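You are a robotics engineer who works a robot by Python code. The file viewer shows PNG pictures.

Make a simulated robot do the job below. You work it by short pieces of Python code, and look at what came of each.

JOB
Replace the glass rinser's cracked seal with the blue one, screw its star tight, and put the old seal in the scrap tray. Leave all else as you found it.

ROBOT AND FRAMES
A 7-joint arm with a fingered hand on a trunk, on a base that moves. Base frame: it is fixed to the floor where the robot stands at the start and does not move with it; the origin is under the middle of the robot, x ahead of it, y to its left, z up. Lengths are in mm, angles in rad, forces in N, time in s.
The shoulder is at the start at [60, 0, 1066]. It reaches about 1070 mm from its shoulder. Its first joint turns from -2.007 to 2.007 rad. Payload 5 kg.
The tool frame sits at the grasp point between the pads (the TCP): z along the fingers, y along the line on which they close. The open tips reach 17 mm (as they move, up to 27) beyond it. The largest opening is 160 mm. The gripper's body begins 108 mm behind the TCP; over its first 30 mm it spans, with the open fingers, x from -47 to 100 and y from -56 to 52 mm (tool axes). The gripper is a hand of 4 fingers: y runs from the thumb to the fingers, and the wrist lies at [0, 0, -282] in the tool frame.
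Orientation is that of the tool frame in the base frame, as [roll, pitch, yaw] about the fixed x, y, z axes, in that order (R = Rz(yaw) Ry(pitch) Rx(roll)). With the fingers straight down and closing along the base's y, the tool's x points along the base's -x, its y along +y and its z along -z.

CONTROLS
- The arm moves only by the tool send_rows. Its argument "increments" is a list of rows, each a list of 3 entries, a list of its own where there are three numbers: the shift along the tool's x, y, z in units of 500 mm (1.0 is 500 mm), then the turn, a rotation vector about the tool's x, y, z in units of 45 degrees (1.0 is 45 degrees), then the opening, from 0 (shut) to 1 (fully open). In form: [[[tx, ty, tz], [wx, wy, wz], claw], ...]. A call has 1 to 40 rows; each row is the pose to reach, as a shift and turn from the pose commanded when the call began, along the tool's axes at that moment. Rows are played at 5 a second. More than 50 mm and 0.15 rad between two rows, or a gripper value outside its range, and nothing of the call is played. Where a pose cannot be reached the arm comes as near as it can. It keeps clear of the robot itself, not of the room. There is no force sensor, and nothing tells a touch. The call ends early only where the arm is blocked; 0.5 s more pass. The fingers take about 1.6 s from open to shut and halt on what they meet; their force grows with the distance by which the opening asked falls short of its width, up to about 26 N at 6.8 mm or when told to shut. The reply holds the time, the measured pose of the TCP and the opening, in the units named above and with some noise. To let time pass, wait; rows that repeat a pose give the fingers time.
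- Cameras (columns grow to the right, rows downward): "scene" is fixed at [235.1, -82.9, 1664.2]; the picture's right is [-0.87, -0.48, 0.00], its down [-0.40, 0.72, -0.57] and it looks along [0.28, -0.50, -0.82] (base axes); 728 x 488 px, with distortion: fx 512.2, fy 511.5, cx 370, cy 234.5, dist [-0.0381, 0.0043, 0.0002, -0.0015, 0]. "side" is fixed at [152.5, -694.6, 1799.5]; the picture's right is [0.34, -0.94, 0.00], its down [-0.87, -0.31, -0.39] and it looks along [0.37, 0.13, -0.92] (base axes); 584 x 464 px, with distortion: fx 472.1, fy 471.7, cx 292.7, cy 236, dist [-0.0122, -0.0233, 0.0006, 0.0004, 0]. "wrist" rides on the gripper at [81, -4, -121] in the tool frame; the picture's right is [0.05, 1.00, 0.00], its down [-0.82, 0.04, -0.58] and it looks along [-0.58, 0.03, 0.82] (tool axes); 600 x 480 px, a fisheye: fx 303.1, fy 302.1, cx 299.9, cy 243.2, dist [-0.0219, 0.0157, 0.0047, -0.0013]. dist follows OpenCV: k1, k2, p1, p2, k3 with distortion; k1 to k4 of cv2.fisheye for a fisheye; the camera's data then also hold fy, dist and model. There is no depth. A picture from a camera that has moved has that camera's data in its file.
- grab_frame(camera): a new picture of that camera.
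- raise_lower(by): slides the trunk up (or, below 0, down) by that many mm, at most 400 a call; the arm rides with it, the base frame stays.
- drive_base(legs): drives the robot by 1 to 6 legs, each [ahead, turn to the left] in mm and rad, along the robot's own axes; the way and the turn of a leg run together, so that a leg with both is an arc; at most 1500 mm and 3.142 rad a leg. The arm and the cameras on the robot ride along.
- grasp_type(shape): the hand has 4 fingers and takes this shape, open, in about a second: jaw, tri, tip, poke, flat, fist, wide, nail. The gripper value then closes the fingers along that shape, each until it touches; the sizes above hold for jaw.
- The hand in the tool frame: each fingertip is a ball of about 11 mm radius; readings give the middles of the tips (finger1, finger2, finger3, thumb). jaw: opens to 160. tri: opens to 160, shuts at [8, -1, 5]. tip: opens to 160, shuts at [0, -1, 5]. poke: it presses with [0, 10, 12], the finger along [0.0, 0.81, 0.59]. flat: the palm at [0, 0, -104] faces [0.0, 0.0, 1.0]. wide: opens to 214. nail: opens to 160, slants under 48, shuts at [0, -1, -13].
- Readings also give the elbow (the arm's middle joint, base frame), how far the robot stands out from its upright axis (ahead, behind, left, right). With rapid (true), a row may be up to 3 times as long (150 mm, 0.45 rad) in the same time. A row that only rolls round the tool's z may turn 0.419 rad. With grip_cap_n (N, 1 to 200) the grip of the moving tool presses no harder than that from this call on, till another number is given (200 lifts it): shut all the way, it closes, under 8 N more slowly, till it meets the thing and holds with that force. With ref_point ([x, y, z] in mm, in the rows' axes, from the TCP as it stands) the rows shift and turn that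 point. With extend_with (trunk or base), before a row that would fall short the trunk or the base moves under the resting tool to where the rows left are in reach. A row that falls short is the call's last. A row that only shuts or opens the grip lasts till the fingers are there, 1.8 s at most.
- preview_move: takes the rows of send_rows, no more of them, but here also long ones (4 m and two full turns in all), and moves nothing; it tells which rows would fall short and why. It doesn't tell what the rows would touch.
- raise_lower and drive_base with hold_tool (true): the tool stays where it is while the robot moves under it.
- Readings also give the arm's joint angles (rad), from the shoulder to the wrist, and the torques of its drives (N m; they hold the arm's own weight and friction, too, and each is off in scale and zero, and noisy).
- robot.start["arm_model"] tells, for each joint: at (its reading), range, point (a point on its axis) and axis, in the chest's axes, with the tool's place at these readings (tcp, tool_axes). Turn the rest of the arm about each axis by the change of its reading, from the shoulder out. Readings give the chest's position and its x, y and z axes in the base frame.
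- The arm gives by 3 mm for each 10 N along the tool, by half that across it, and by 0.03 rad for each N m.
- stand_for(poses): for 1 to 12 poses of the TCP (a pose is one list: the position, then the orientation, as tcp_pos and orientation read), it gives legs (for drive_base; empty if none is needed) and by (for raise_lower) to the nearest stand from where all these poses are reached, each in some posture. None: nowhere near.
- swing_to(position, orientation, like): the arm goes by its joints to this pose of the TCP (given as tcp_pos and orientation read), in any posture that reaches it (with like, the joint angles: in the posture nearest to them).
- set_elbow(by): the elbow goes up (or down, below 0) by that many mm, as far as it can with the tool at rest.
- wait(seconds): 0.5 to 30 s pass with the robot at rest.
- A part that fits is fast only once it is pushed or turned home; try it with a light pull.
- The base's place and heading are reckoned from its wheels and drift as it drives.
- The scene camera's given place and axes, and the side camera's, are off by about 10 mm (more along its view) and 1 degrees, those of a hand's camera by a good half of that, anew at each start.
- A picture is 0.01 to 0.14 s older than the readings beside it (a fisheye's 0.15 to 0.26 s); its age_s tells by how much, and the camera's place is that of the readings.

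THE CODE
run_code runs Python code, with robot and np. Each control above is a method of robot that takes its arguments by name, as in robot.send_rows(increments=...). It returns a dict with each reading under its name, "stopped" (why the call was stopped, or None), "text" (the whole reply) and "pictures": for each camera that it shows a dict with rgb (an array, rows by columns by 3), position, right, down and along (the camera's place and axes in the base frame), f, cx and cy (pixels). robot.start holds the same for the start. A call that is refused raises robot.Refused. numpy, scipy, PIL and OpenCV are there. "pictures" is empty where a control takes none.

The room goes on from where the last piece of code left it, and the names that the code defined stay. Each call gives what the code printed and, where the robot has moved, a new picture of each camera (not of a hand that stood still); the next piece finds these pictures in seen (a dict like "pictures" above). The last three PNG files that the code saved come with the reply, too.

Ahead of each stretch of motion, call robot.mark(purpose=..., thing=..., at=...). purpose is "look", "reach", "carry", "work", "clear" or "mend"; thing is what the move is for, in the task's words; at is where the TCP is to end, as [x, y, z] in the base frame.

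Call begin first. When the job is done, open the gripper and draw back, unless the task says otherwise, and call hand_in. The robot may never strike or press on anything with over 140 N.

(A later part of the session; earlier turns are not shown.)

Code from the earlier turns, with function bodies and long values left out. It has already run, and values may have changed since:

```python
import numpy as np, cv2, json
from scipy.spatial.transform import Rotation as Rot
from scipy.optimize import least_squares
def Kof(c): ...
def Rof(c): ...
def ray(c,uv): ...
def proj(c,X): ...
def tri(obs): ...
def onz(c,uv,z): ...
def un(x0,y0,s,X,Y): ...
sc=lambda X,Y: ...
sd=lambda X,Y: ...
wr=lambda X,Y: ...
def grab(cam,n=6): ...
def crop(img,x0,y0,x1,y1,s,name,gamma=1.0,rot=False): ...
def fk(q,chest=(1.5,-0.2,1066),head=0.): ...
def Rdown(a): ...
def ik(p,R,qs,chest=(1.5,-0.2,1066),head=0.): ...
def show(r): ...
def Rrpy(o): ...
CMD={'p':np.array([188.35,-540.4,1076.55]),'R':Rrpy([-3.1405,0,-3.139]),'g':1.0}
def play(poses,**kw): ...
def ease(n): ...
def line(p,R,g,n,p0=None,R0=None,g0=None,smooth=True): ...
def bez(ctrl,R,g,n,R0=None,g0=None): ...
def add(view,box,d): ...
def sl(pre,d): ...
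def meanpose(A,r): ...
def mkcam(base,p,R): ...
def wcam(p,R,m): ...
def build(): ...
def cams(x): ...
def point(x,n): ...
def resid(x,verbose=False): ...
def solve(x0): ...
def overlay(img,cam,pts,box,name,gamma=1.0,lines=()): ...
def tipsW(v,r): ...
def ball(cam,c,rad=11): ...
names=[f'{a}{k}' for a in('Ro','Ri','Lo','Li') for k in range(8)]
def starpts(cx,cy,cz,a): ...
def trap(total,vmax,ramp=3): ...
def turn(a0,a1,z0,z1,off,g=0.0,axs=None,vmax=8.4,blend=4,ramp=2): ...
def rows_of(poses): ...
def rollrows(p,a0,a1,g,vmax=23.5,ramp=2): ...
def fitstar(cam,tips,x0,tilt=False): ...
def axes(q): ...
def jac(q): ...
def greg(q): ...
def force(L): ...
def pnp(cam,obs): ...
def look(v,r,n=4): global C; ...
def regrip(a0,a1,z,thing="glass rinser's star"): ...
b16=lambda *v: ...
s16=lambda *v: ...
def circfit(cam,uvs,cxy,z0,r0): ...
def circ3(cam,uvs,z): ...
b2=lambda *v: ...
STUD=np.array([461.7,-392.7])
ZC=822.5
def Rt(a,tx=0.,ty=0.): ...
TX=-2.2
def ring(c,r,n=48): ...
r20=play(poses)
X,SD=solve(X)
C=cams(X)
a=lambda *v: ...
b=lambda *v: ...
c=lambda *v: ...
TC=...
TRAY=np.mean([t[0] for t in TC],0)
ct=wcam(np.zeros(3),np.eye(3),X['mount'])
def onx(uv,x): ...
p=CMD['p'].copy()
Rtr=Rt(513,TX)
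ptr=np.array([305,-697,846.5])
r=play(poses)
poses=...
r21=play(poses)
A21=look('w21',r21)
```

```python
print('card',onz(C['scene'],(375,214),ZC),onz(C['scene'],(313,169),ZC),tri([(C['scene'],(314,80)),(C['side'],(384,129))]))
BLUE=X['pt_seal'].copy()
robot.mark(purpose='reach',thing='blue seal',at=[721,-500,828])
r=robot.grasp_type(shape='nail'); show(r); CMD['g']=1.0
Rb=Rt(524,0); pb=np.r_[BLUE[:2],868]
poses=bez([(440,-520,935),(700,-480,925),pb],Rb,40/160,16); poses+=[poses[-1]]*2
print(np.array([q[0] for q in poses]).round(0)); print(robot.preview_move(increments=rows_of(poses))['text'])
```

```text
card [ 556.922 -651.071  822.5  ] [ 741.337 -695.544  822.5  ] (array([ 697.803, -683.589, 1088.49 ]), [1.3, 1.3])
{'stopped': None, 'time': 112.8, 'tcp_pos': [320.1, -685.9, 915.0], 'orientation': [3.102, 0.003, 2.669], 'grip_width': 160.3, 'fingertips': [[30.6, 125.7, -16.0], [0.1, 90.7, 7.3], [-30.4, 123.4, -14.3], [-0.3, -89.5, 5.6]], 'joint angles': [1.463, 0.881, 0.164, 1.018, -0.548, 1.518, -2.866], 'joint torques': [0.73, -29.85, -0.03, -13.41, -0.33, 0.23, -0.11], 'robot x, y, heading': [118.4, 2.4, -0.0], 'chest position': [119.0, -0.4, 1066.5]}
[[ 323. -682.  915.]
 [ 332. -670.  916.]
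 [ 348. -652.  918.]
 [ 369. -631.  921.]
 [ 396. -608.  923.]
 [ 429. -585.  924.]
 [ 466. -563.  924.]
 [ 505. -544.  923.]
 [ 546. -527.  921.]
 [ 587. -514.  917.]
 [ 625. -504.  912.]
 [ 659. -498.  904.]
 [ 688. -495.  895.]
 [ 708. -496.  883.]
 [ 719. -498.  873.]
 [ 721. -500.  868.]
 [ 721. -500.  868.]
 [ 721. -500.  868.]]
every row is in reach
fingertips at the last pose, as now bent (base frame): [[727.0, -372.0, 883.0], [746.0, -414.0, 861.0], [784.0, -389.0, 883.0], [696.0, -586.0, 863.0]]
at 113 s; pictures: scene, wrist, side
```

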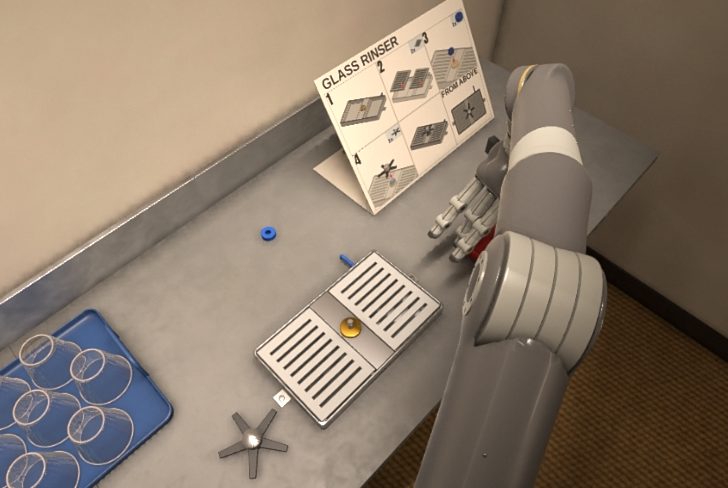

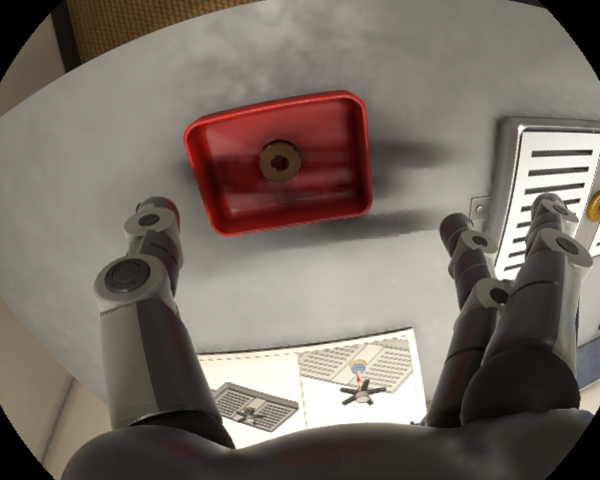

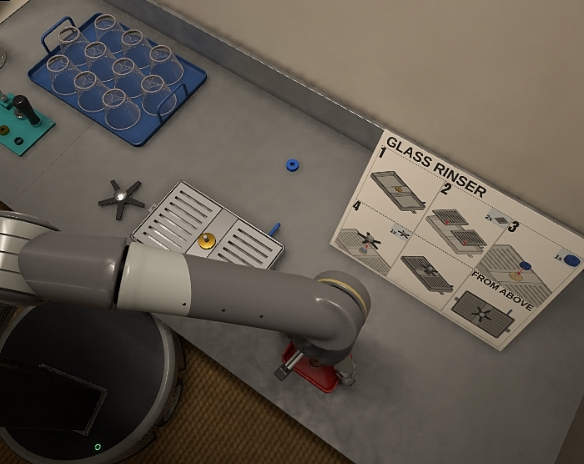

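```python
r22=play(poses); print(force(r22))
A22=look('w22',r22)
overlay(A22['wrist']['f32'],C['w22'],{},(190,130,430,310,5),'a.png',0.7,[ring(BLUE,15),ring(BLUE,6,20),ring([*BLUE[:2],ZC],15)]+[ball(C['w22'],t) for t in tipsW('w22',r22)])
crop(A22['side']['f32'],230,90,350,210,8,'b.png',0.6)
crop(A22['scene']['f32'],200,150,340,290,7,'c.png',0.7)
```

```text
{'stopped': None, 'time': 116.9, 'tcp_pos': [721.9, -500.4, 868.0], 'orientation': [-3.141, 0.003, 2.858], 'grip_width': 39.5, 'fingertips': [[30.9, 120.7, -11.4], [0.6, 28.4, -12.4], [-30.4, 119.3, -11.2], [0.1, -33.3, -13.4]], 'joint angles': [0.846, 1.033, 0.237, 0.859, -0.651, 1.504, -2.384], 'joint torques': [0.85, -32.07, 0.46, -12.95, -0.46, 0.15, -0.09], 'robot x, y, heading': [118.4, 2.4, -0.0], 'chest position': [119.5, -0.4, 1064.7]}
err pos [ 1.161 -0.846  0.   ] err rot(deg,world) [-0.08  -0.156 -0.249]
[ 0.078 -0.191 -0.52  -0.033]
at 117 s; pictures: scene, wrist, side, a.png, b.png, c.png
```

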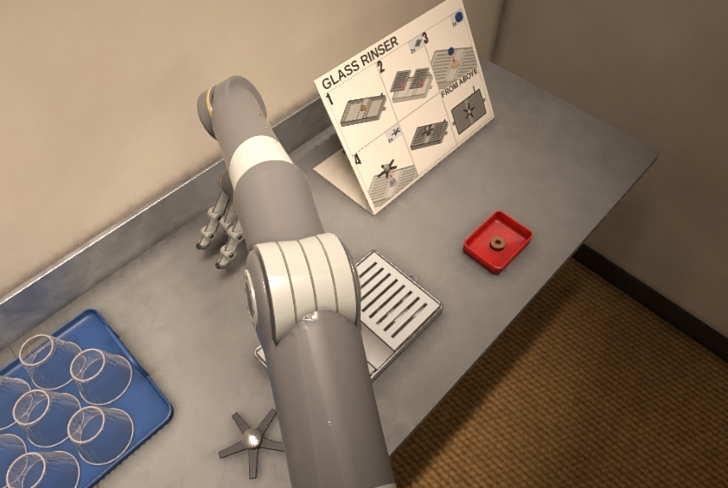

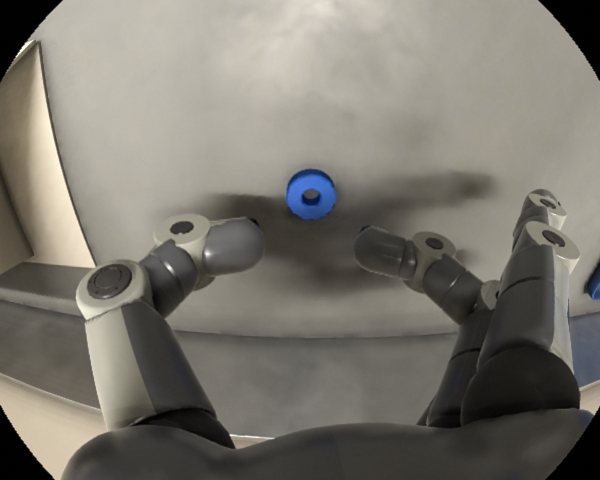

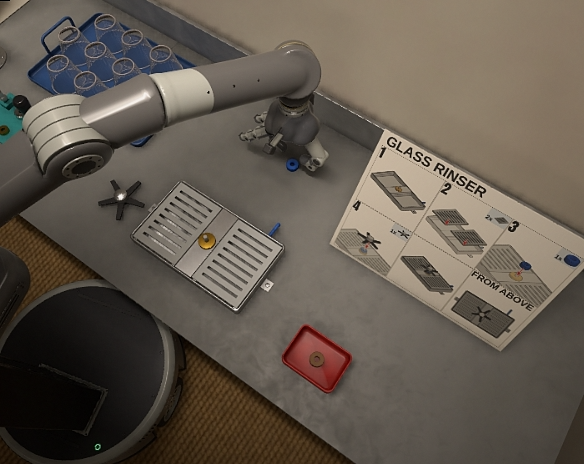

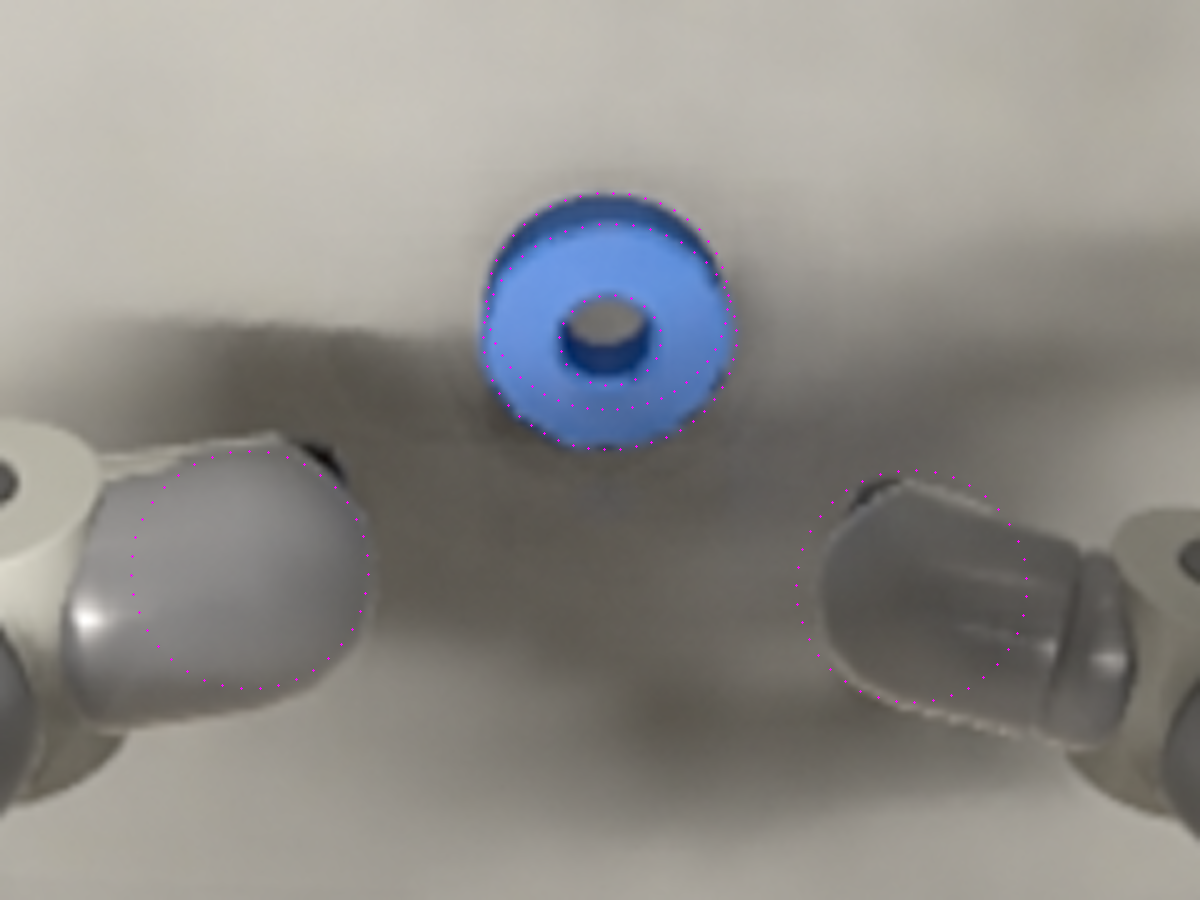

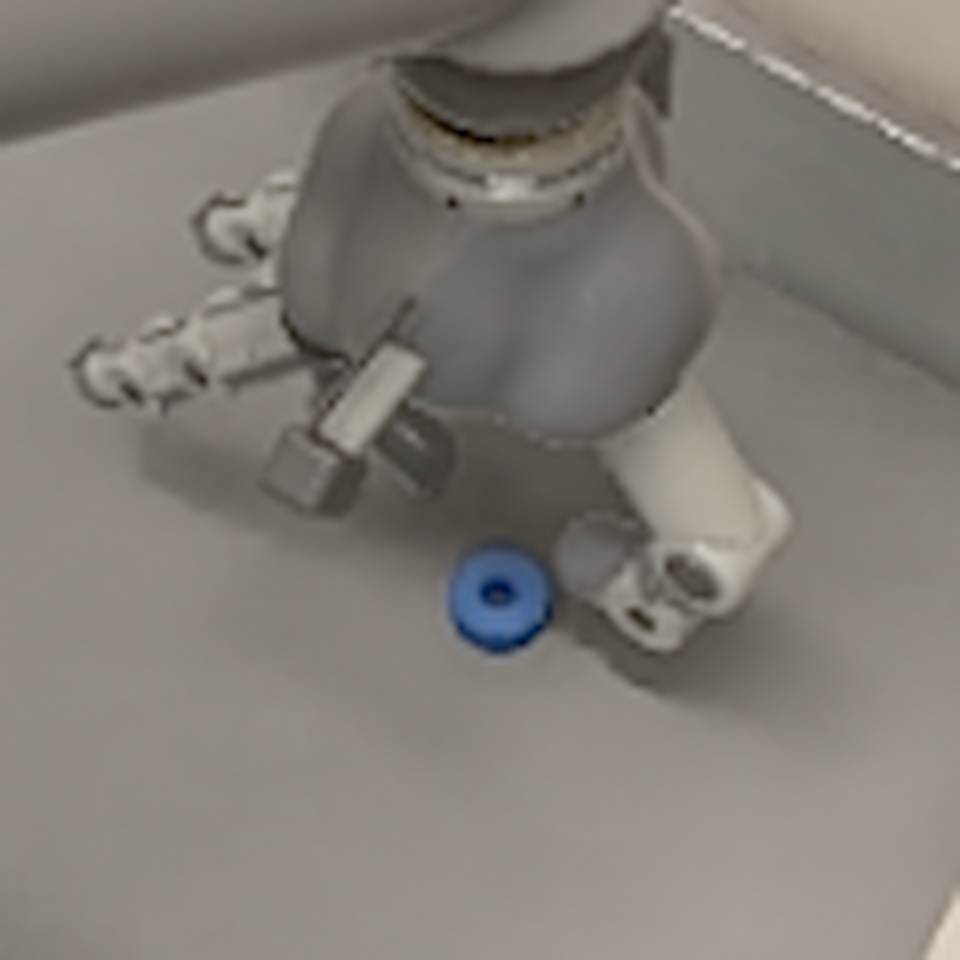

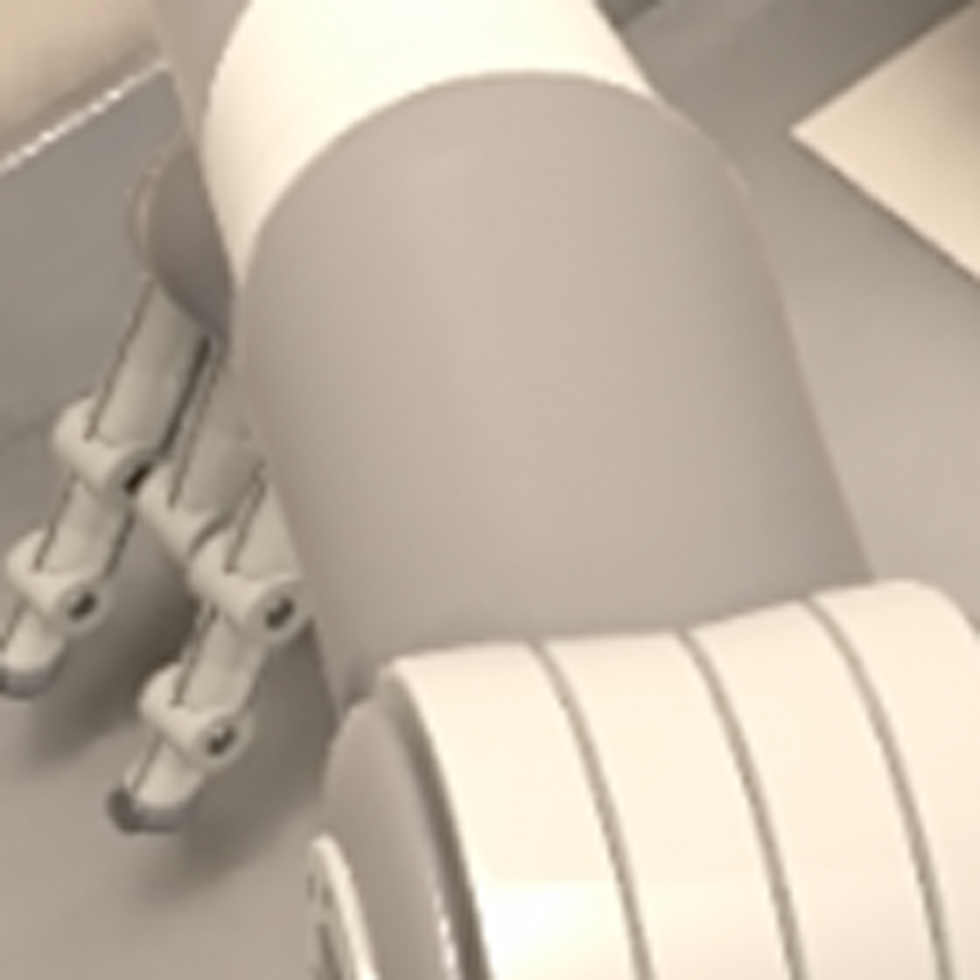

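```python
def bluemask(img):
    return img[...,2]-0.5*(img[...,0]+img[...,1])
def edgepts(F,c,r0,r1,level,n=60,rising=False):
    from scipy.ndimage import map_coordinates
    out=[]
    for t in np.linspace(0,2*np.pi,n,endpoint=False):
        rr=np.arange(r0,r1,0.1); u=c[0]+rr*np.cos(t); v=c[1]+rr*np.sin(t); f=map_coordinates(F,[v,u],order=1)-level
        k=np.where((f[:-1]<0)&(f[1:]>=0) if rising else (f[:-1]>0)&(f[1:]<=0))[0]
        if len(k): k=k[0]; out.append((u[k],v[k],t))
    return np.array(out)
b=lambda *v:un(190,130,5,*v)
top=[b(*v) for v in[(480,335),(497,280),(545,238),(607,224),(670,240),(717,285),(733,340),(715,400),(665,438),(600,450),(540,432),(495,390)]]
hole=[b(*v) for v in[(558,335),(575,303),(607,294),(640,306),(651,338),(636,368),(604,378),(572,366)]]
bot=[b(*v) for v in[(495,262),(520,228),(560,203),(607,194),(655,203),(695,230),(718,265)]]
def fitring(cam,top,bot,x0):
    def f(v):
        e=[np.linalg.norm(onz(cam,uv,v[2])[:2]-v[:2])-15 for uv in top]+[np.linalg.norm(onz(cam,uv,v[3])[:2]-v[:2])-15 for uv in bot]
        return e
    s=least_squares(f,x0); return s.x,np.round(s.fun,2)
print(fitring(C['w22'],top,bot,[*BLUE,822]))
print(circ3(C['w22'],top,BLUE[2]),circ3(C['w22'],hole,BLUE[2]))
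p,R=C['w22']['tp']; print(p,CMD['p'])
cb=np.r_[circ3(C['w22'],top,BLUE[2])[0][:2],BLUE[2]]; it=R.T@(cb-p); print('in tool',it)
ct=wcam(np.zeros(3),np.eye(3),X['mount'])
for n,uv in {'tn':b(325,452),'fn':b(868,484)}.items(): print(n,onx(uv,4),onx(uv,6),onx(uv,8))
```

```text
(array([ 720.713, -499.855,  832.765,  823.086]), array([ 0.06,  0.19,  0.2 ,  0.08, -0.13, -0.31, -0.1 ,  0.33,  0.11, -0.  , -0.21, -0.07, -0.17, -0.12, -0.02,  0.08,  0.11, -0.  , -0.06]))
(array([ 720.782, -499.905,   15.027]), array([ 0.01,  0.14,  0.17,  0.06, -0.13, -0.29, -0.08,  0.36,  0.12, -0.01, -0.24, -0.12])) (array([ 720.056, -500.004,    5.585]), array([-0.04,  0.05, -0.04,  0.09, -0.14,  0.08,  0.02, -0.03]))
[ 721.309 -501.099  867.675] [ 720.739 -499.554  868.   ]
in tool [ 0.949  1.051 35.069]
tn [  4.    -27.985   1.696] [  6.    -27.495  -1.658] [  8.    -27.006  -5.012]
fn [ 4.    25.781  0.143] [ 6.    24.858 -3.17 ] [ 8.    23.934 -6.483]
at 117 s; pictures: none, as the robot has not moved
```

```python
ZC=823.0
pg=CMD['p']+Rb@[0.7,2.2,0]; pg[2]=821.0
poses=line(pg+[0,0,4],Rb,40/160,5)+[(pg+[0,0,1.5],Rb,40/160),(pg,Rb,40/160),(pg,Rb,40/160)]
r23=play(poses); print(force(r23))
A23=look('w23',r23)
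overlay(A23['wrist']['f32'],C['w23'],{},(190,160,430,320,5),'a.png',0.7,[ring([720.7,-499.9,832.8],15)]+[ball(C['w23'],t) for t in tipsW('w23',r23)])
```

```text
{'stopped': None, 'time': 118.6, 'tcp_pos': [720.4, -497.6, 821.5], 'orientation': [-3.141, 0.003, 2.858], 'grip_width': 39.5, 'fingertips': [[30.0, 119.7, -10.0], [-0.6, 29.8, -11.4], [-29.4, 122.2, -11.3], [0.1, -33.3, -13.4]], 'joint angles': [0.852, 1.072, 0.243, 0.911, -0.625, 1.395, -2.33], 'joint torques': [0.49, -31.91, 0.84, -12.69, -0.4, 0.1, -0.07], 'robot x, y, heading': [118.4, 2.4, -0.0], 'chest position': [119.4, -0.2, 1064.7]}
err pos [-0.272 -0.353  0.5  ] err rot(deg,world) [-0.08  -0.156 -0.249]
[ 0.611 -0.184 -0.963 -0.051]
at 119 s; pictures: scene, wrist, side, a.png
```

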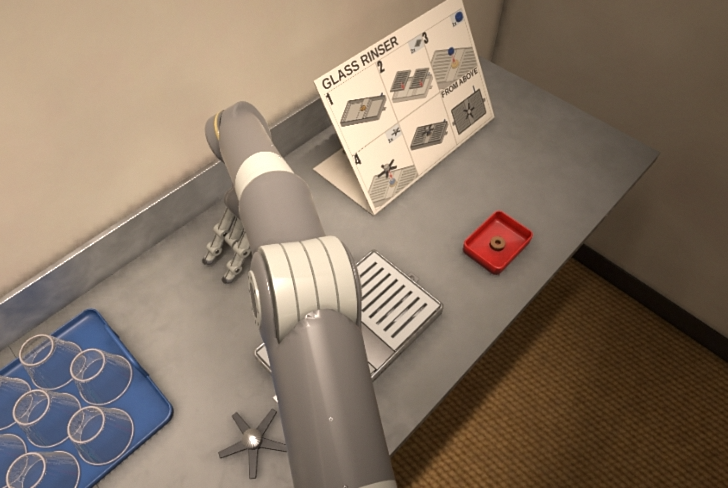

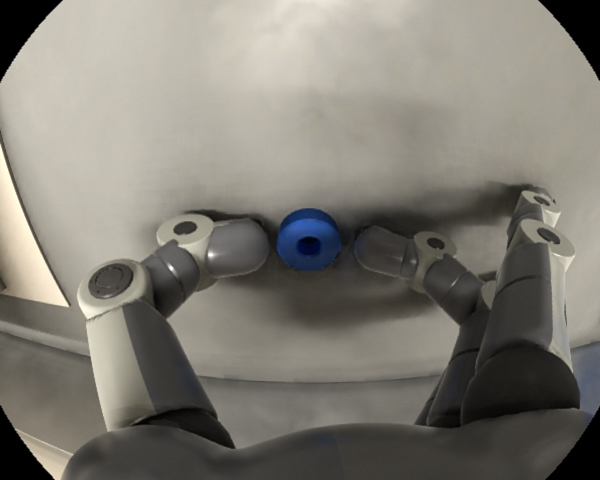

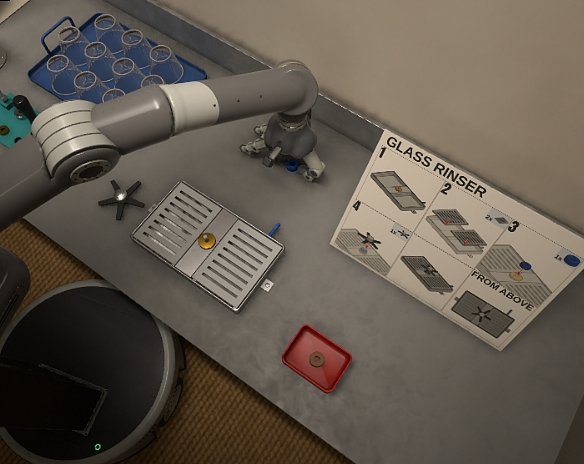

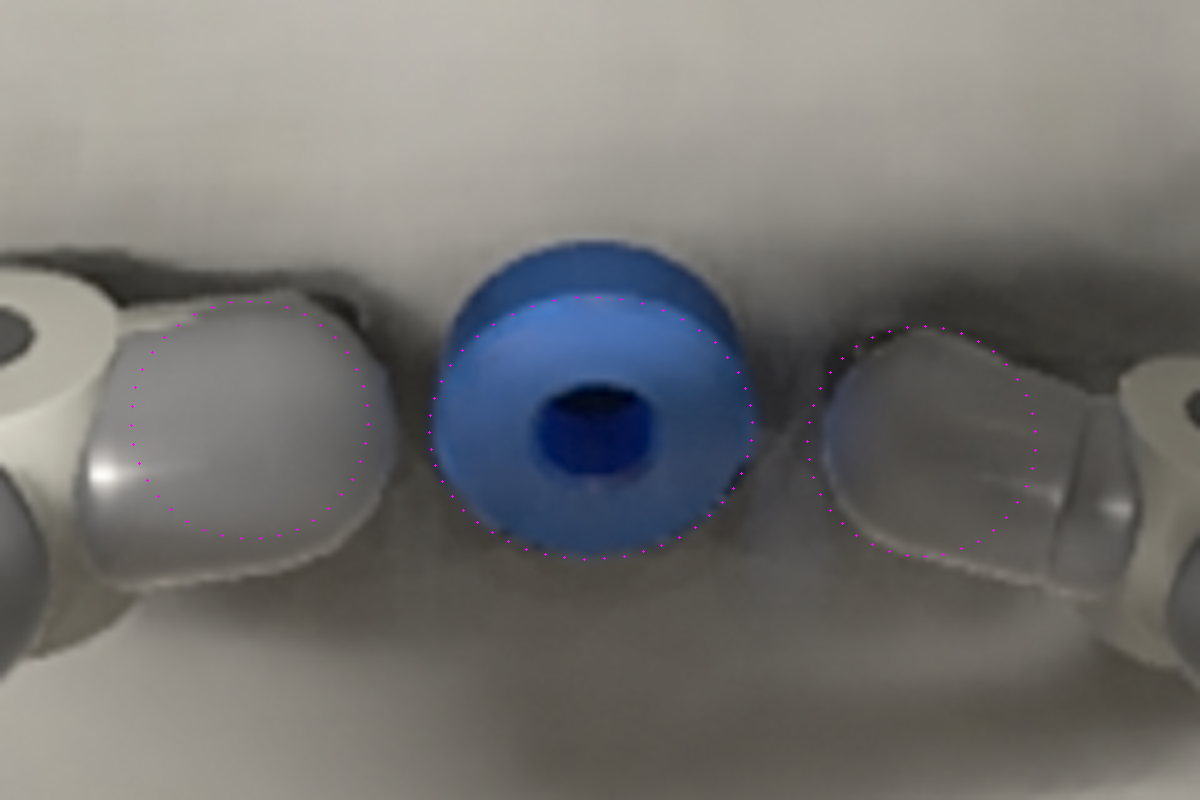

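```python
r=play([(pg,Rb,0.0)],grip_cap_n=5); print(force(r))
assert 20<r['grip_width']<34
robot.mark(purpose='carry',thing='blue seal',at=[462,-392,856])
r24=play([(pg+[0,0,z],Rb,0) for z in (4,11,19,27,32,32)]); print(force(r24))
A24=look('w24',r24)
overlay(A24['wrist']['f32'],C['w24'],{},(190,160,430,320,5),'a.png',0.7,[ball(C['w24'],t) for t in tipsW('w24',r24)])
crop(A24['side']['f32'],240,110,340,200,10,'b.png',0.6)
```

```text
{'stopped': None, 'time': 120.1, 'tcp_pos': [720.9, -496.0, 822.1], 'orientation': [3.138, 0.002, 2.861], 'grip_width': 24.4, 'fingertips': [[30.4, 115.1, -7.2], [0.5, 21.0, -12.4], [-29.9, 114.0, -7.4], [0.2, -27.5, -13.6]], 'joint angles': [0.852, 1.072, 0.244, 0.908, -0.625, 1.398, -2.334], 'joint torques': [2.04, -30.07, -0.09, -12.97, -1.01, -0.22, -0.15], 'robot x, y, heading': [118.4, 2.4, -0.0], 'chest position': [119.4, -0.1, 1064.7]}
err pos [0.228 1.247 1.1  ] err rot(deg,world) [ 0.166 -0.167 -0.077]
[-0.139 -2.25  -3.009  0.025]
{'stopped': None, 'time': 121.6, 'tcp_pos': [719.9, -497.5, 851.8], 'orientation': [3.142, 0.001, 2.858], 'grip_width': 22.2, 'fingertips': [[29.9, 101.4, 1.0], [0.5, 21.0, -12.4], [-29.4, 99.4, 2.1], [0.3, -26.3, -13.8]], 'joint angles': [0.846, 1.037, 0.237, 0.892, -0.635, 1.457, -2.36], 'joint torques': [0.25, -31.08, 0.47, -13.94, -0.5, 0.26, -0.18], 'robot x, y, heading': [118.4, 2.4, -0.0], 'chest position': [119.5, -0.4, 1064.7]}
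err pos [-0.772 -0.253 -1.2  ] err rot(deg,world) [-0.038 -0.049 -0.249]
[ 0.15   0.011 -0.334  0.053]
at 122 s; pictures: scene, wrist, side, a.png, b.png
```

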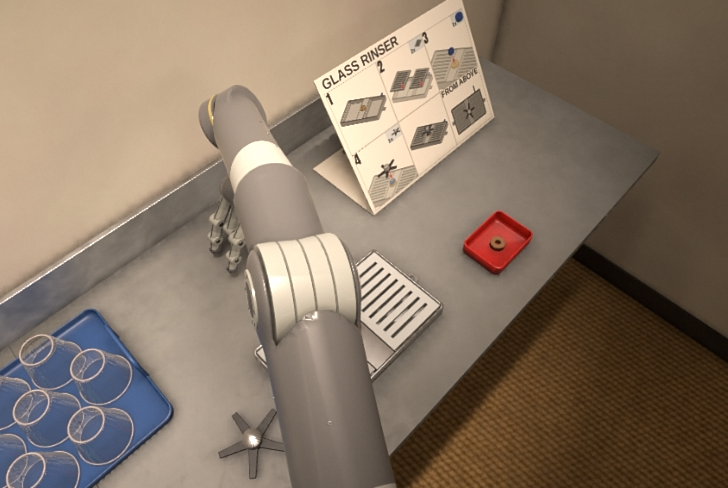

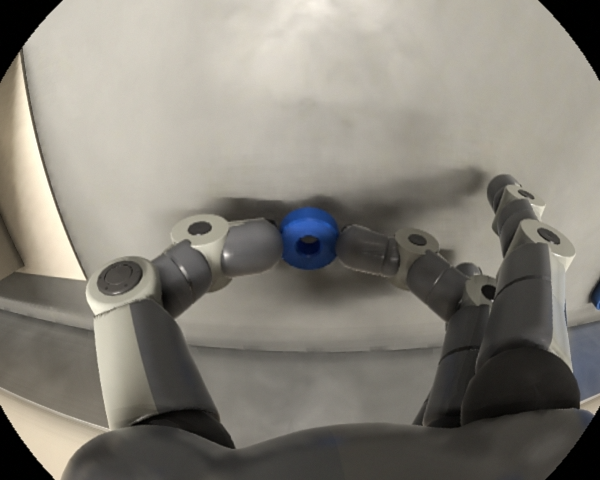

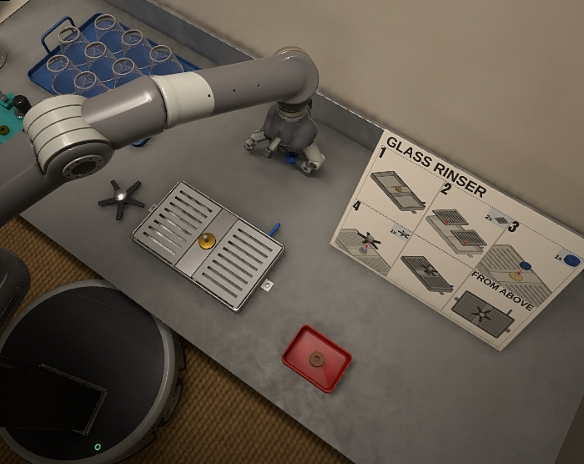

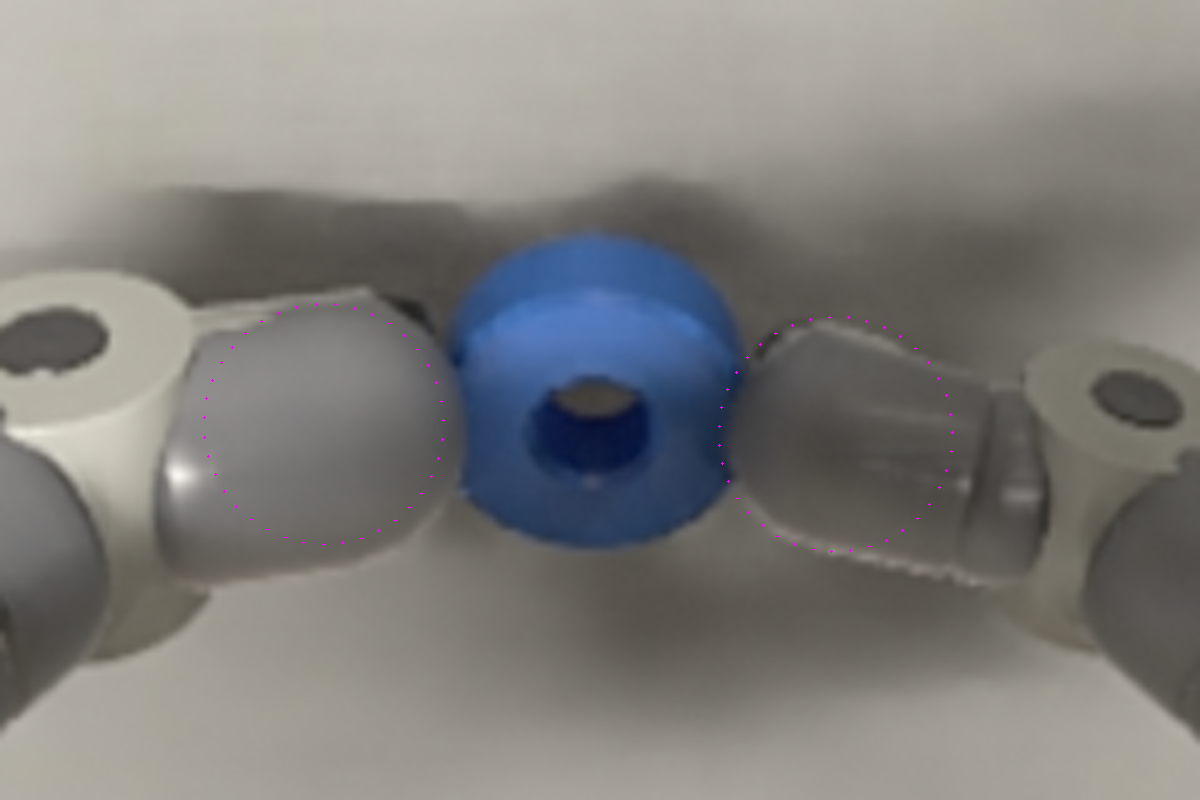

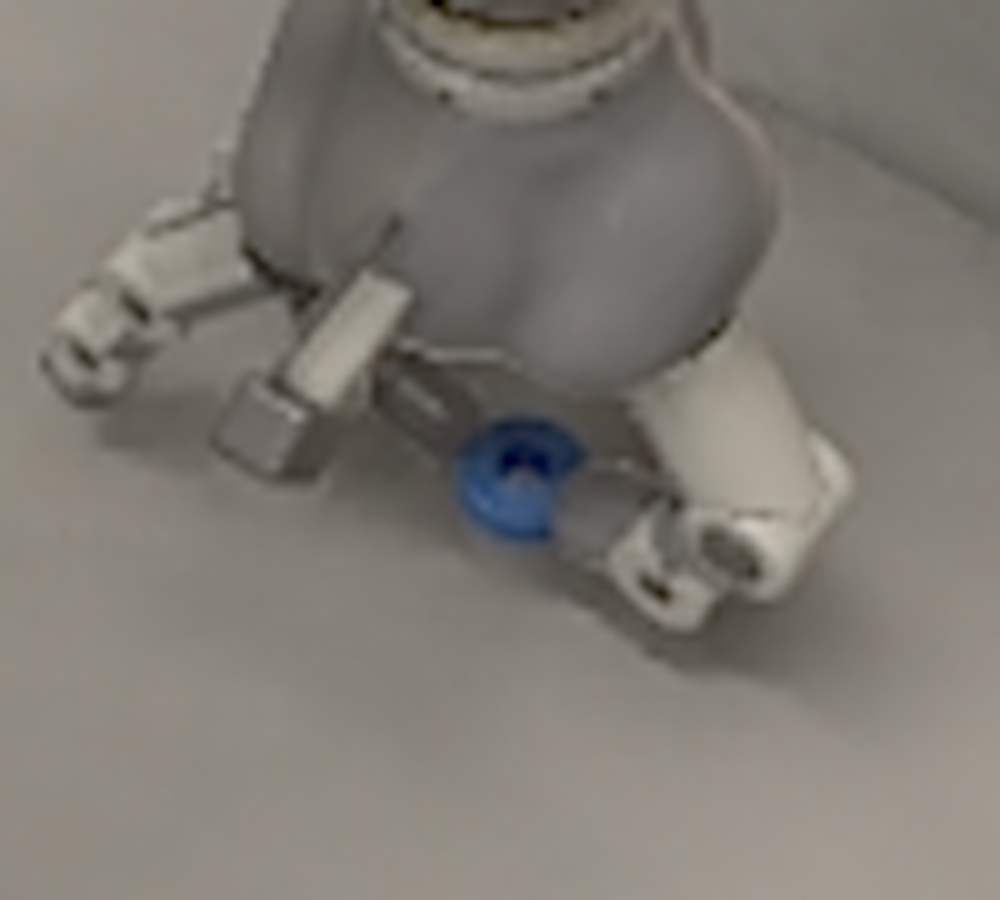

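```python
pp=np.r_[STUD,884]+Rb@[-0.5,0.7,0]
poses=bez([(705,-492,915),(475,-398,925),pp],Rb,0,14); poses+=[poses[-1]]*2
print(np.array([q[0] for q in poses]).round(0))
r25=play(poses); print(force(r25))
A25=look('w25',r25,6)
overlay(A25['wrist']['f32'],C['w25'],{**{n:point(X,n) for n in names}},(170,50,470,320,4),'a.png',0.8)
crop(A25['wrist']['f32'],265,160,355,280,10,'b.png',0.7)
crop(A23['wrist']['f32'],265,160,355,280,10,'c.png',0.7)
```

```text
[[ 719. -497.  857.]
 [ 713. -494.  867.]
 [ 699. -489.  879.]
 [ 678. -481.  889.]
 [ 653. -470.  897.]
 [ 625. -459.  903.]
 [ 596. -447.  907.]
 [ 566. -435.  908.]
 [ 538. -423.  908.]
 [ 512. -413.  906.]
 [ 490. -404.  902.]
 [ 473. -397.  895.]
 [ 464. -393.  888.]
 [ 462. -392.  884.]
 [ 462. -392.  884.]
 [ 462. -392.  884.]]
{'stopped': None, 'time': 125.0, 'tcp_pos': [462.2, -393.0, 884.2], 'orientation': [3.139, -0.001, 2.861], 'grip_width': 22.2, 'fingertips': [[28.9, 100.7, 2.5], [0.5, 21.0, -12.4], [-29.4, 99.4, 2.1], [0.3, -26.3, -13.8]], 'joint angles': [1.215, 0.38, 0.312, 1.974, -0.405, 0.946, -2.356], 'joint torques': [0.47, -17.71, -0.08, -10.99, -0.45, 0.16, -0.11], 'robot x, y, heading': [118.4, 2.5, -0.0], 'chest position': [119.5, -0.3, 1064.2]}
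err pos [-0.174 -0.835  0.2  ] err rot(deg,world) [ 0.159  0.014 -0.077]
[ 0.297 -0.125 -1.29  -0.013]
at 125 s; pictures: scene, wrist, side, a.png, b.png, c.png
```

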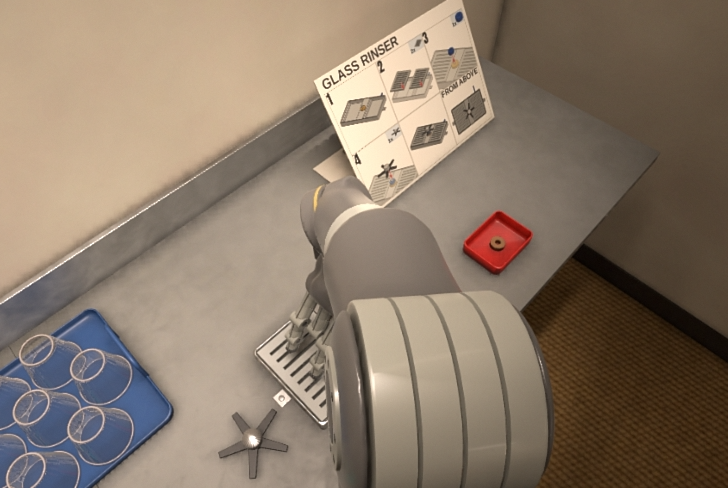

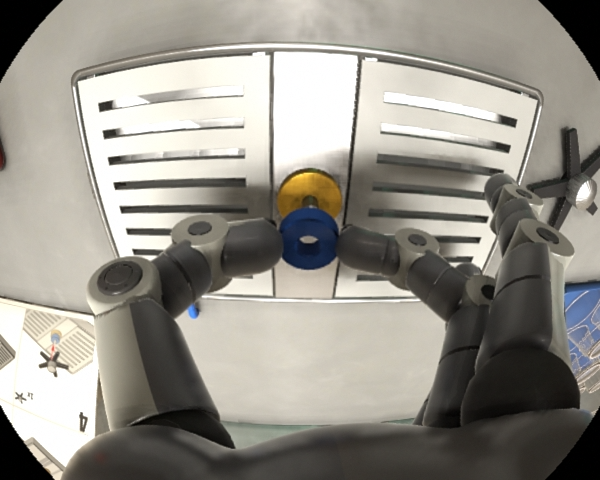

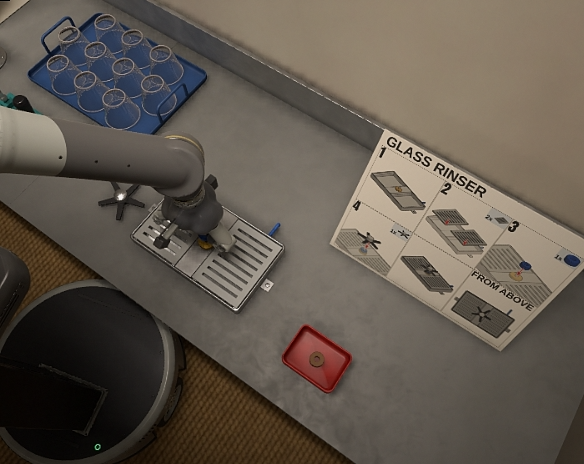

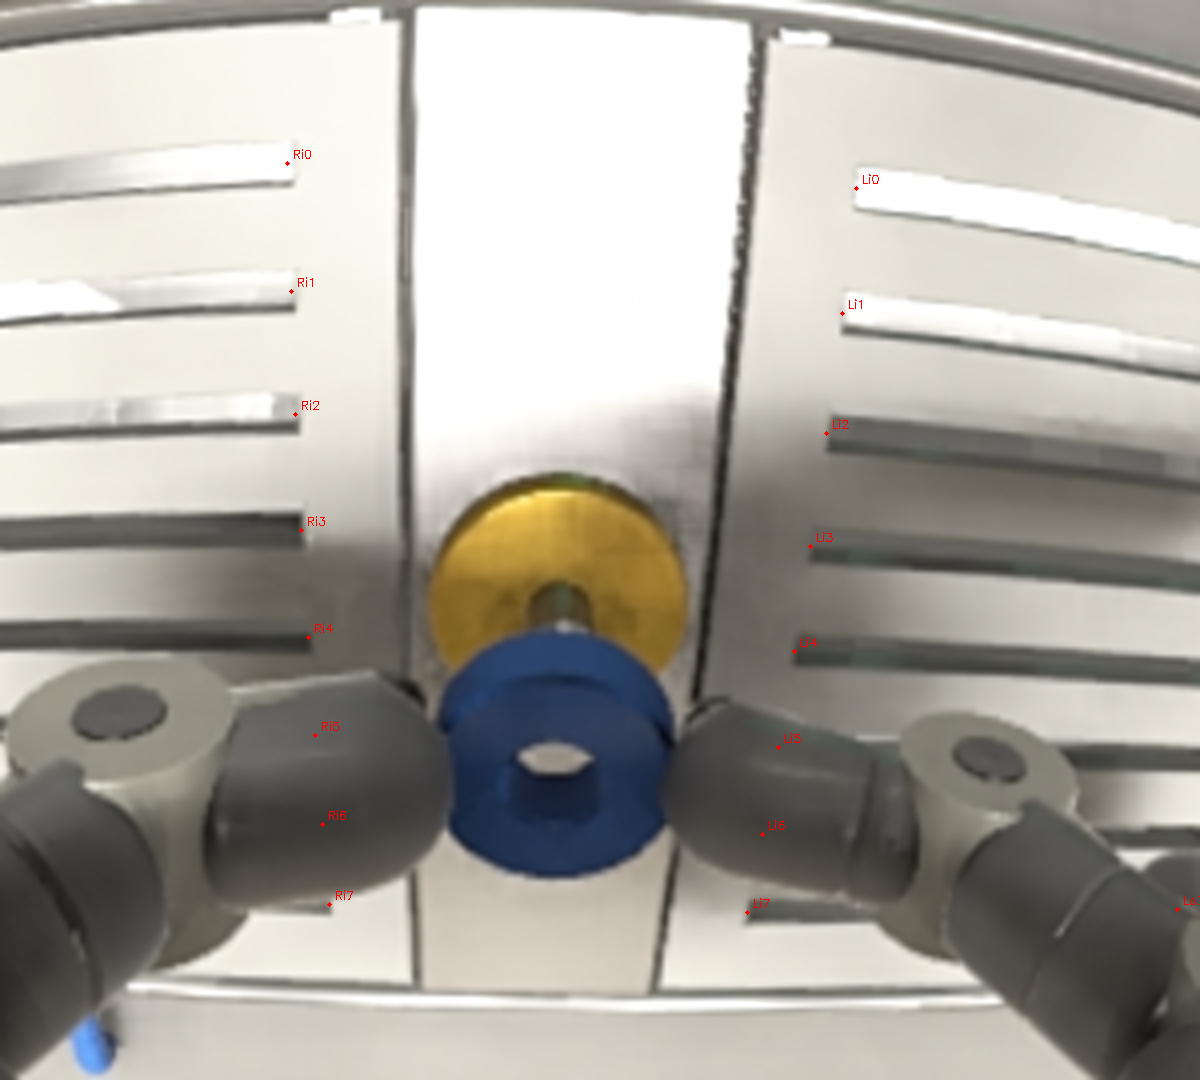

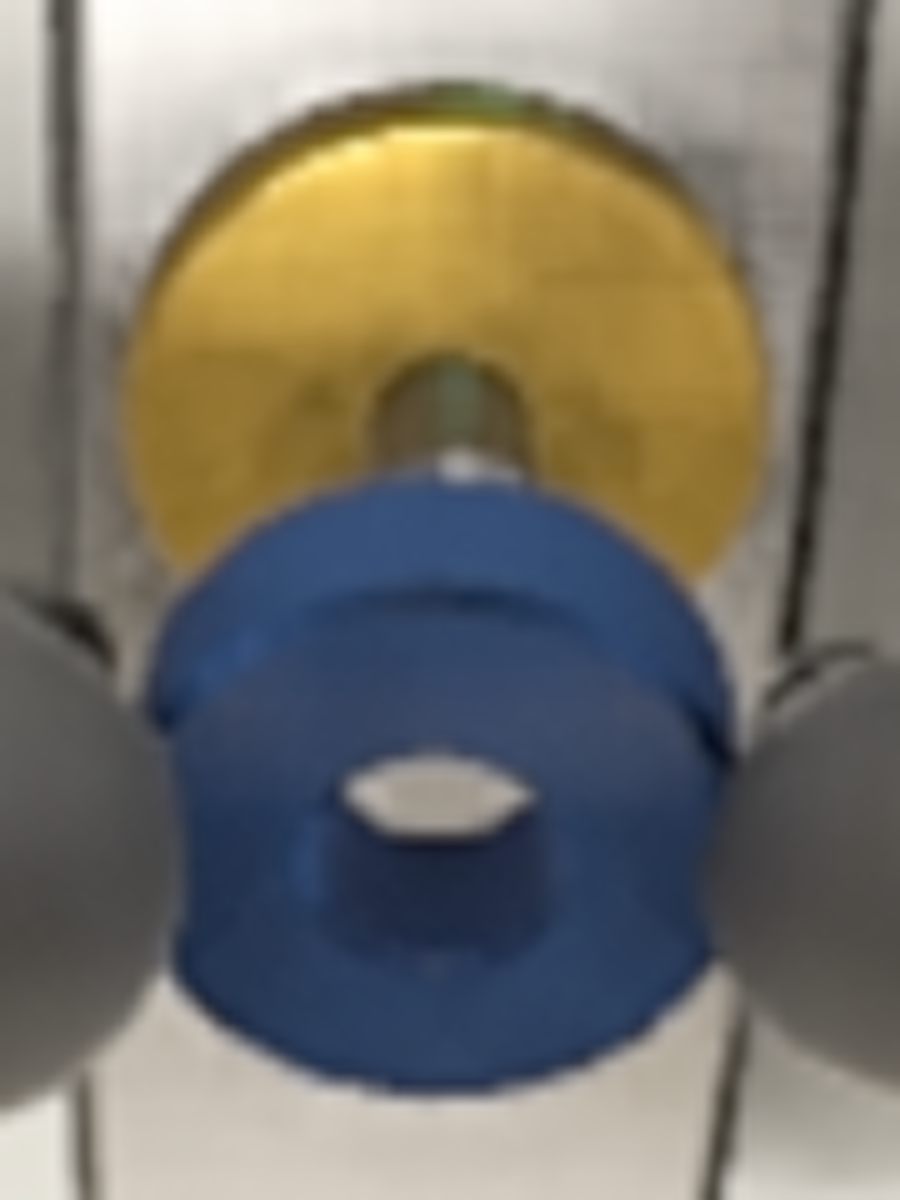

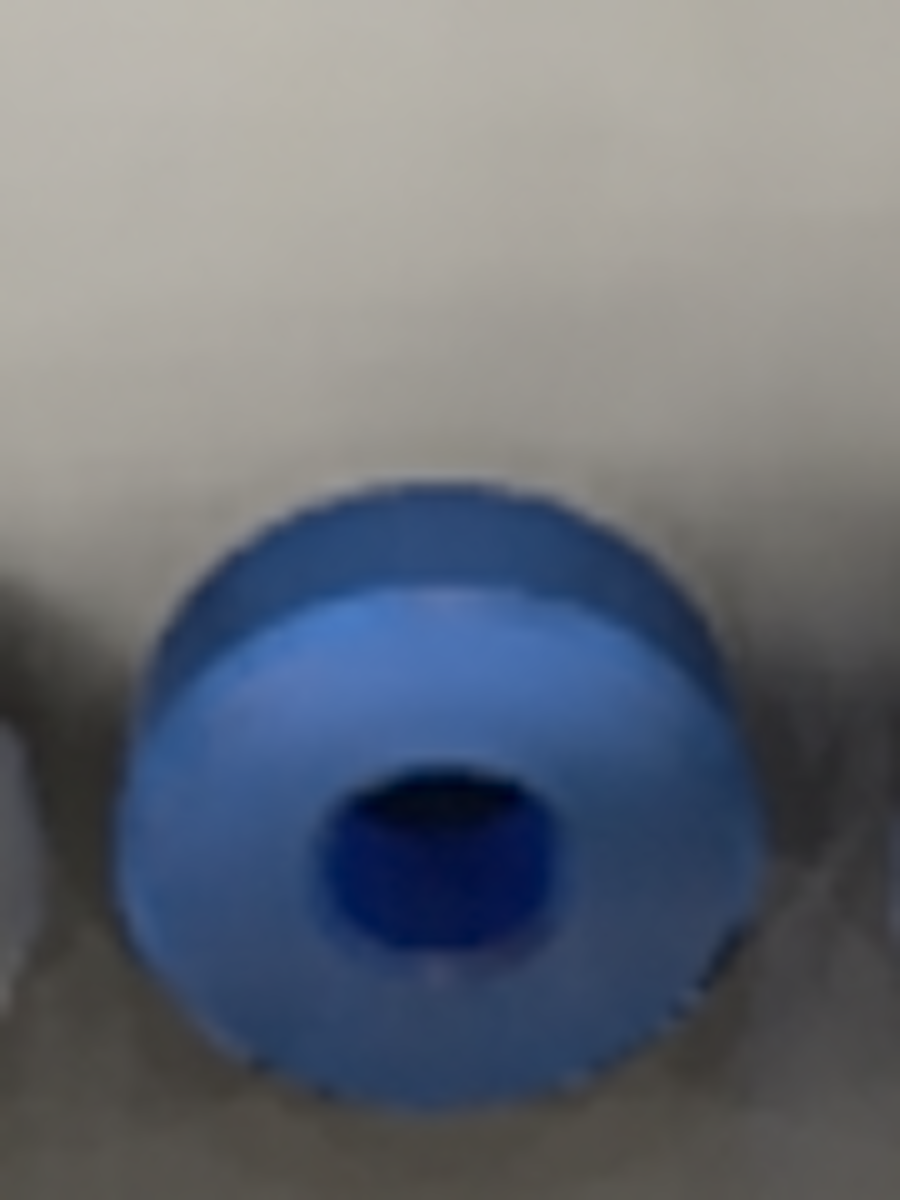

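```python
add('w25',(170,50,4),{**sl('Ri',{0:(294,163),1:(296,290),2:(299,413),3:(304,529),4:(311,636),7:(331,903)}),**sl('Li',{0:(858,187),1:(844,312),2:(829,433),3:(812,545),4:(796,649),7:(748,910)})})
add('w19',(220,160,6),{'stud':(549,477)}); add('w16',(180,65,15),{'stud':(368,598)}); add('side',(150,180,10),{'stud':(552,568)}); add('scene',(330,305,22),{'stud':(438,352)})
X['pt_stud']=np.r_[STUD,875.]
X,SD=solve(X); C=cams(X); print(X['pt_stud'],SD['pt_stud'],X['rin'][:3],X['pose_w25'],X['star'][:3])
b=lambda *v:un(265,160,10,*v)
def fitseal(cam,sets,x0,tilt=True):
    # sets: list of (uvs, radius, height above the seal's bottom)
    def f(v):
        Rm=Rot.from_rotvec([v[3],v[4],0]).as_matrix(); n=Rm[:,2]; e=[]
        for uvs,rad,h in sets:
            c=v[:3]+n*h
            for uv in uvs:
                o,d=ray(cam,uv); P=o+d*((c-o)@n)/(d@n); e.append(np.linalg.norm(P-c)-rad)
        return np.r_[e,v[3:5]*(2 if tilt else 1e3)]
    s=least_squares(f,np.r_[x0,0,0],x_scale=[1,1,1,.02,.02]); return s.x,np.round(s.fun,2)
s25=[([b(*v) for v in[(152,680),(185,595),(260,525),(350,483),(440,470),(560,492),(650,550),(715,635),(735,700)]],15,0.4),
     ([b(*v) for v in[(178,970),(240,1035),(330,1080),(440,1097),(550,1080),(650,1028),(712,965)]],15,9.6),
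     ([b(*v) for v in[(345,790),(390,762),(440,752),(490,765),(532,792)]],5.5,9.7),
     ([b(*v) for v in[(350,805),(390,832),(440,840),(490,832),(530,805)]],5.5,0.3)]
s23=[([b(*v) for v in[(150,670),(190,600),(260,532),(350,492),(440,480),(560,502),(650,560),(715,650)]],15,0.4),
     ([b(*v) for v in[(115,850),(140,950),(240,1055),(330,1095),(440,1112),(550,1095),(650,1045),(740,945),(768,850)]],15,9.6)]
f23,e=fitseal(C['w23'],s23,[720.7,-499.9,823]); p,R=C['w23']['tp']; print(f23,e,'in tool',R.T@(f23[:3]-p))
f25,e=fitseal(C['w25'],s25,[*STUD,884]); p,R=C['w25']['tp']; print(f25,e,'in tool',R.T@(f25[:3]-p),'tilt',np.degrees(R.T@np.r_[f25[3:],0]))
f25b,e=fitseal(C['w25'],s25,[*STUD,884],False); print(f25b,e,'in tool',R.T@(f25b[:3]-p))
boss=[b(*v) for v in[(175,570),(135,490),(122,400),(150,290),(230,190),(340,140),(450,124),(570,145),(680,210),(750,300),(772,410),(750,510),(705,580)]]
for z in(853,854,855): print(z,circ3(C['w25'],boss,z)[0],circ3(C['w25'],[b(*v) for v in[(368,430),(385,385),(420,358),(450,352),(490,362),(520,390),(533,440)]],z)[0])
print('tcp',p,'cmd',CMD['p'])
```

```text
[ 462.126 -392.866  874.789] [0.425 0.315 1.119] [ 461.669 -392.739  847.377] [-0.111 -0.393  0.47   0.     0.     0.001] [ 461.982 -392.593  876.679]
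[ 721.024 -499.522  822.372   -0.006   -0.044] [-0.19 -0.21  0.03  0.11  0.13  0.08 -0.19 -0.34  0.2   0.18 -0.03 -0.13 -0.04 -0.03 -0.02  0.15  0.29 -0.01 -0.09] in tool [-1.541 -1.276 -1.244]
[ 464.253 -394.762  883.797    0.029   -0.046] [-0.24  0.09  0.12  0.28  0.36  0.33  0.04 -0.08 -0.14 -0.36 -0.11 -0.04 -0.04 -0.08 -0.13 -0.07 -0.09 -0.25 -0.2  -0.3  -0.11  0.27  0.23  0.09
  0.17  0.18  0.06 -0.09] in tool [-2.37  -1.019  0.928] tilt [-2.325 -2.069 -0.013]
[ 463.503 -394.747  884.665    0.      -0.   ] [-0.45  0.02  0.16  0.35  0.41  0.28 -0.09 -0.19 -0.16 -0.47 -0.21 -0.05  0.07  0.06 -0.1  -0.17  0.33  0.2   0.15 -0.17 -0.21  0.22  0.34  0.35
  0.5   0.46  0.   -0.02] in tool [-1.644 -1.208  0.06 ]
853 [ 462.302 -393.064   18.984] [ 462.611 -392.908    4.822]
854 [ 461.798 -392.985   18.864] [ 462.105 -392.83     4.792]
855 [ 461.294 -392.906   18.743] [ 461.598 -392.752    4.761]
tcp [ 462.258 -393.132  884.733] cmd [ 462.374 -392.165  884.   ]
at 125 s; pictures: none, as the robot has not moved
```

```python
STUD=np.array([462.0,-392.85])
p1=CMD['p']+[-1.4,1.85,0]; p1[2]=875.8
poses=line(p1,Rb,0,3); poses+=[poses[-1]]*2
r26=play(poses); print(force(r26))
A26=look('w26',r26,6)
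overlay(A26['wrist']['f32'],C['w26'],{**{n:point(X,n) for n in names}},(170,50,470,320,4),'a.png',0.8)
crop(A26['wrist']['f32'],265,160,355,280,10,'b.png',0.7)
```

```text
{'stopped': None, 'time': 126.1, 'tcp_pos': [460.8, -390.4, 875.4], 'orientation': [3.137, -0.001, 2.861], 'grip_width': 22.2, 'fingertips': [[28.9, 100.7, 2.5], [0.5, 21.0, -12.4], [-29.4, 99.4, 2.1], [0.3, -26.3, -13.8]], 'joint angles': [1.211, 0.391, 0.309, 1.99, -0.401, 0.918, -2.342], 'joint torques': [0.57, -18.44, 0.11, -11.21, -0.44, 0.18, -0.14], 'robot x, y, heading': [118.4, 2.4, -0.0], 'chest position': [119.5, -0.3, 1064.2]}
err pos [-0.174 -0.085 -0.4  ] err rot(deg,world) [ 0.269 -0.018 -0.077]
[0.241 0.015 0.261 0.014]
at 126 s; pictures: scene, wrist, side, a.png, b.png
```

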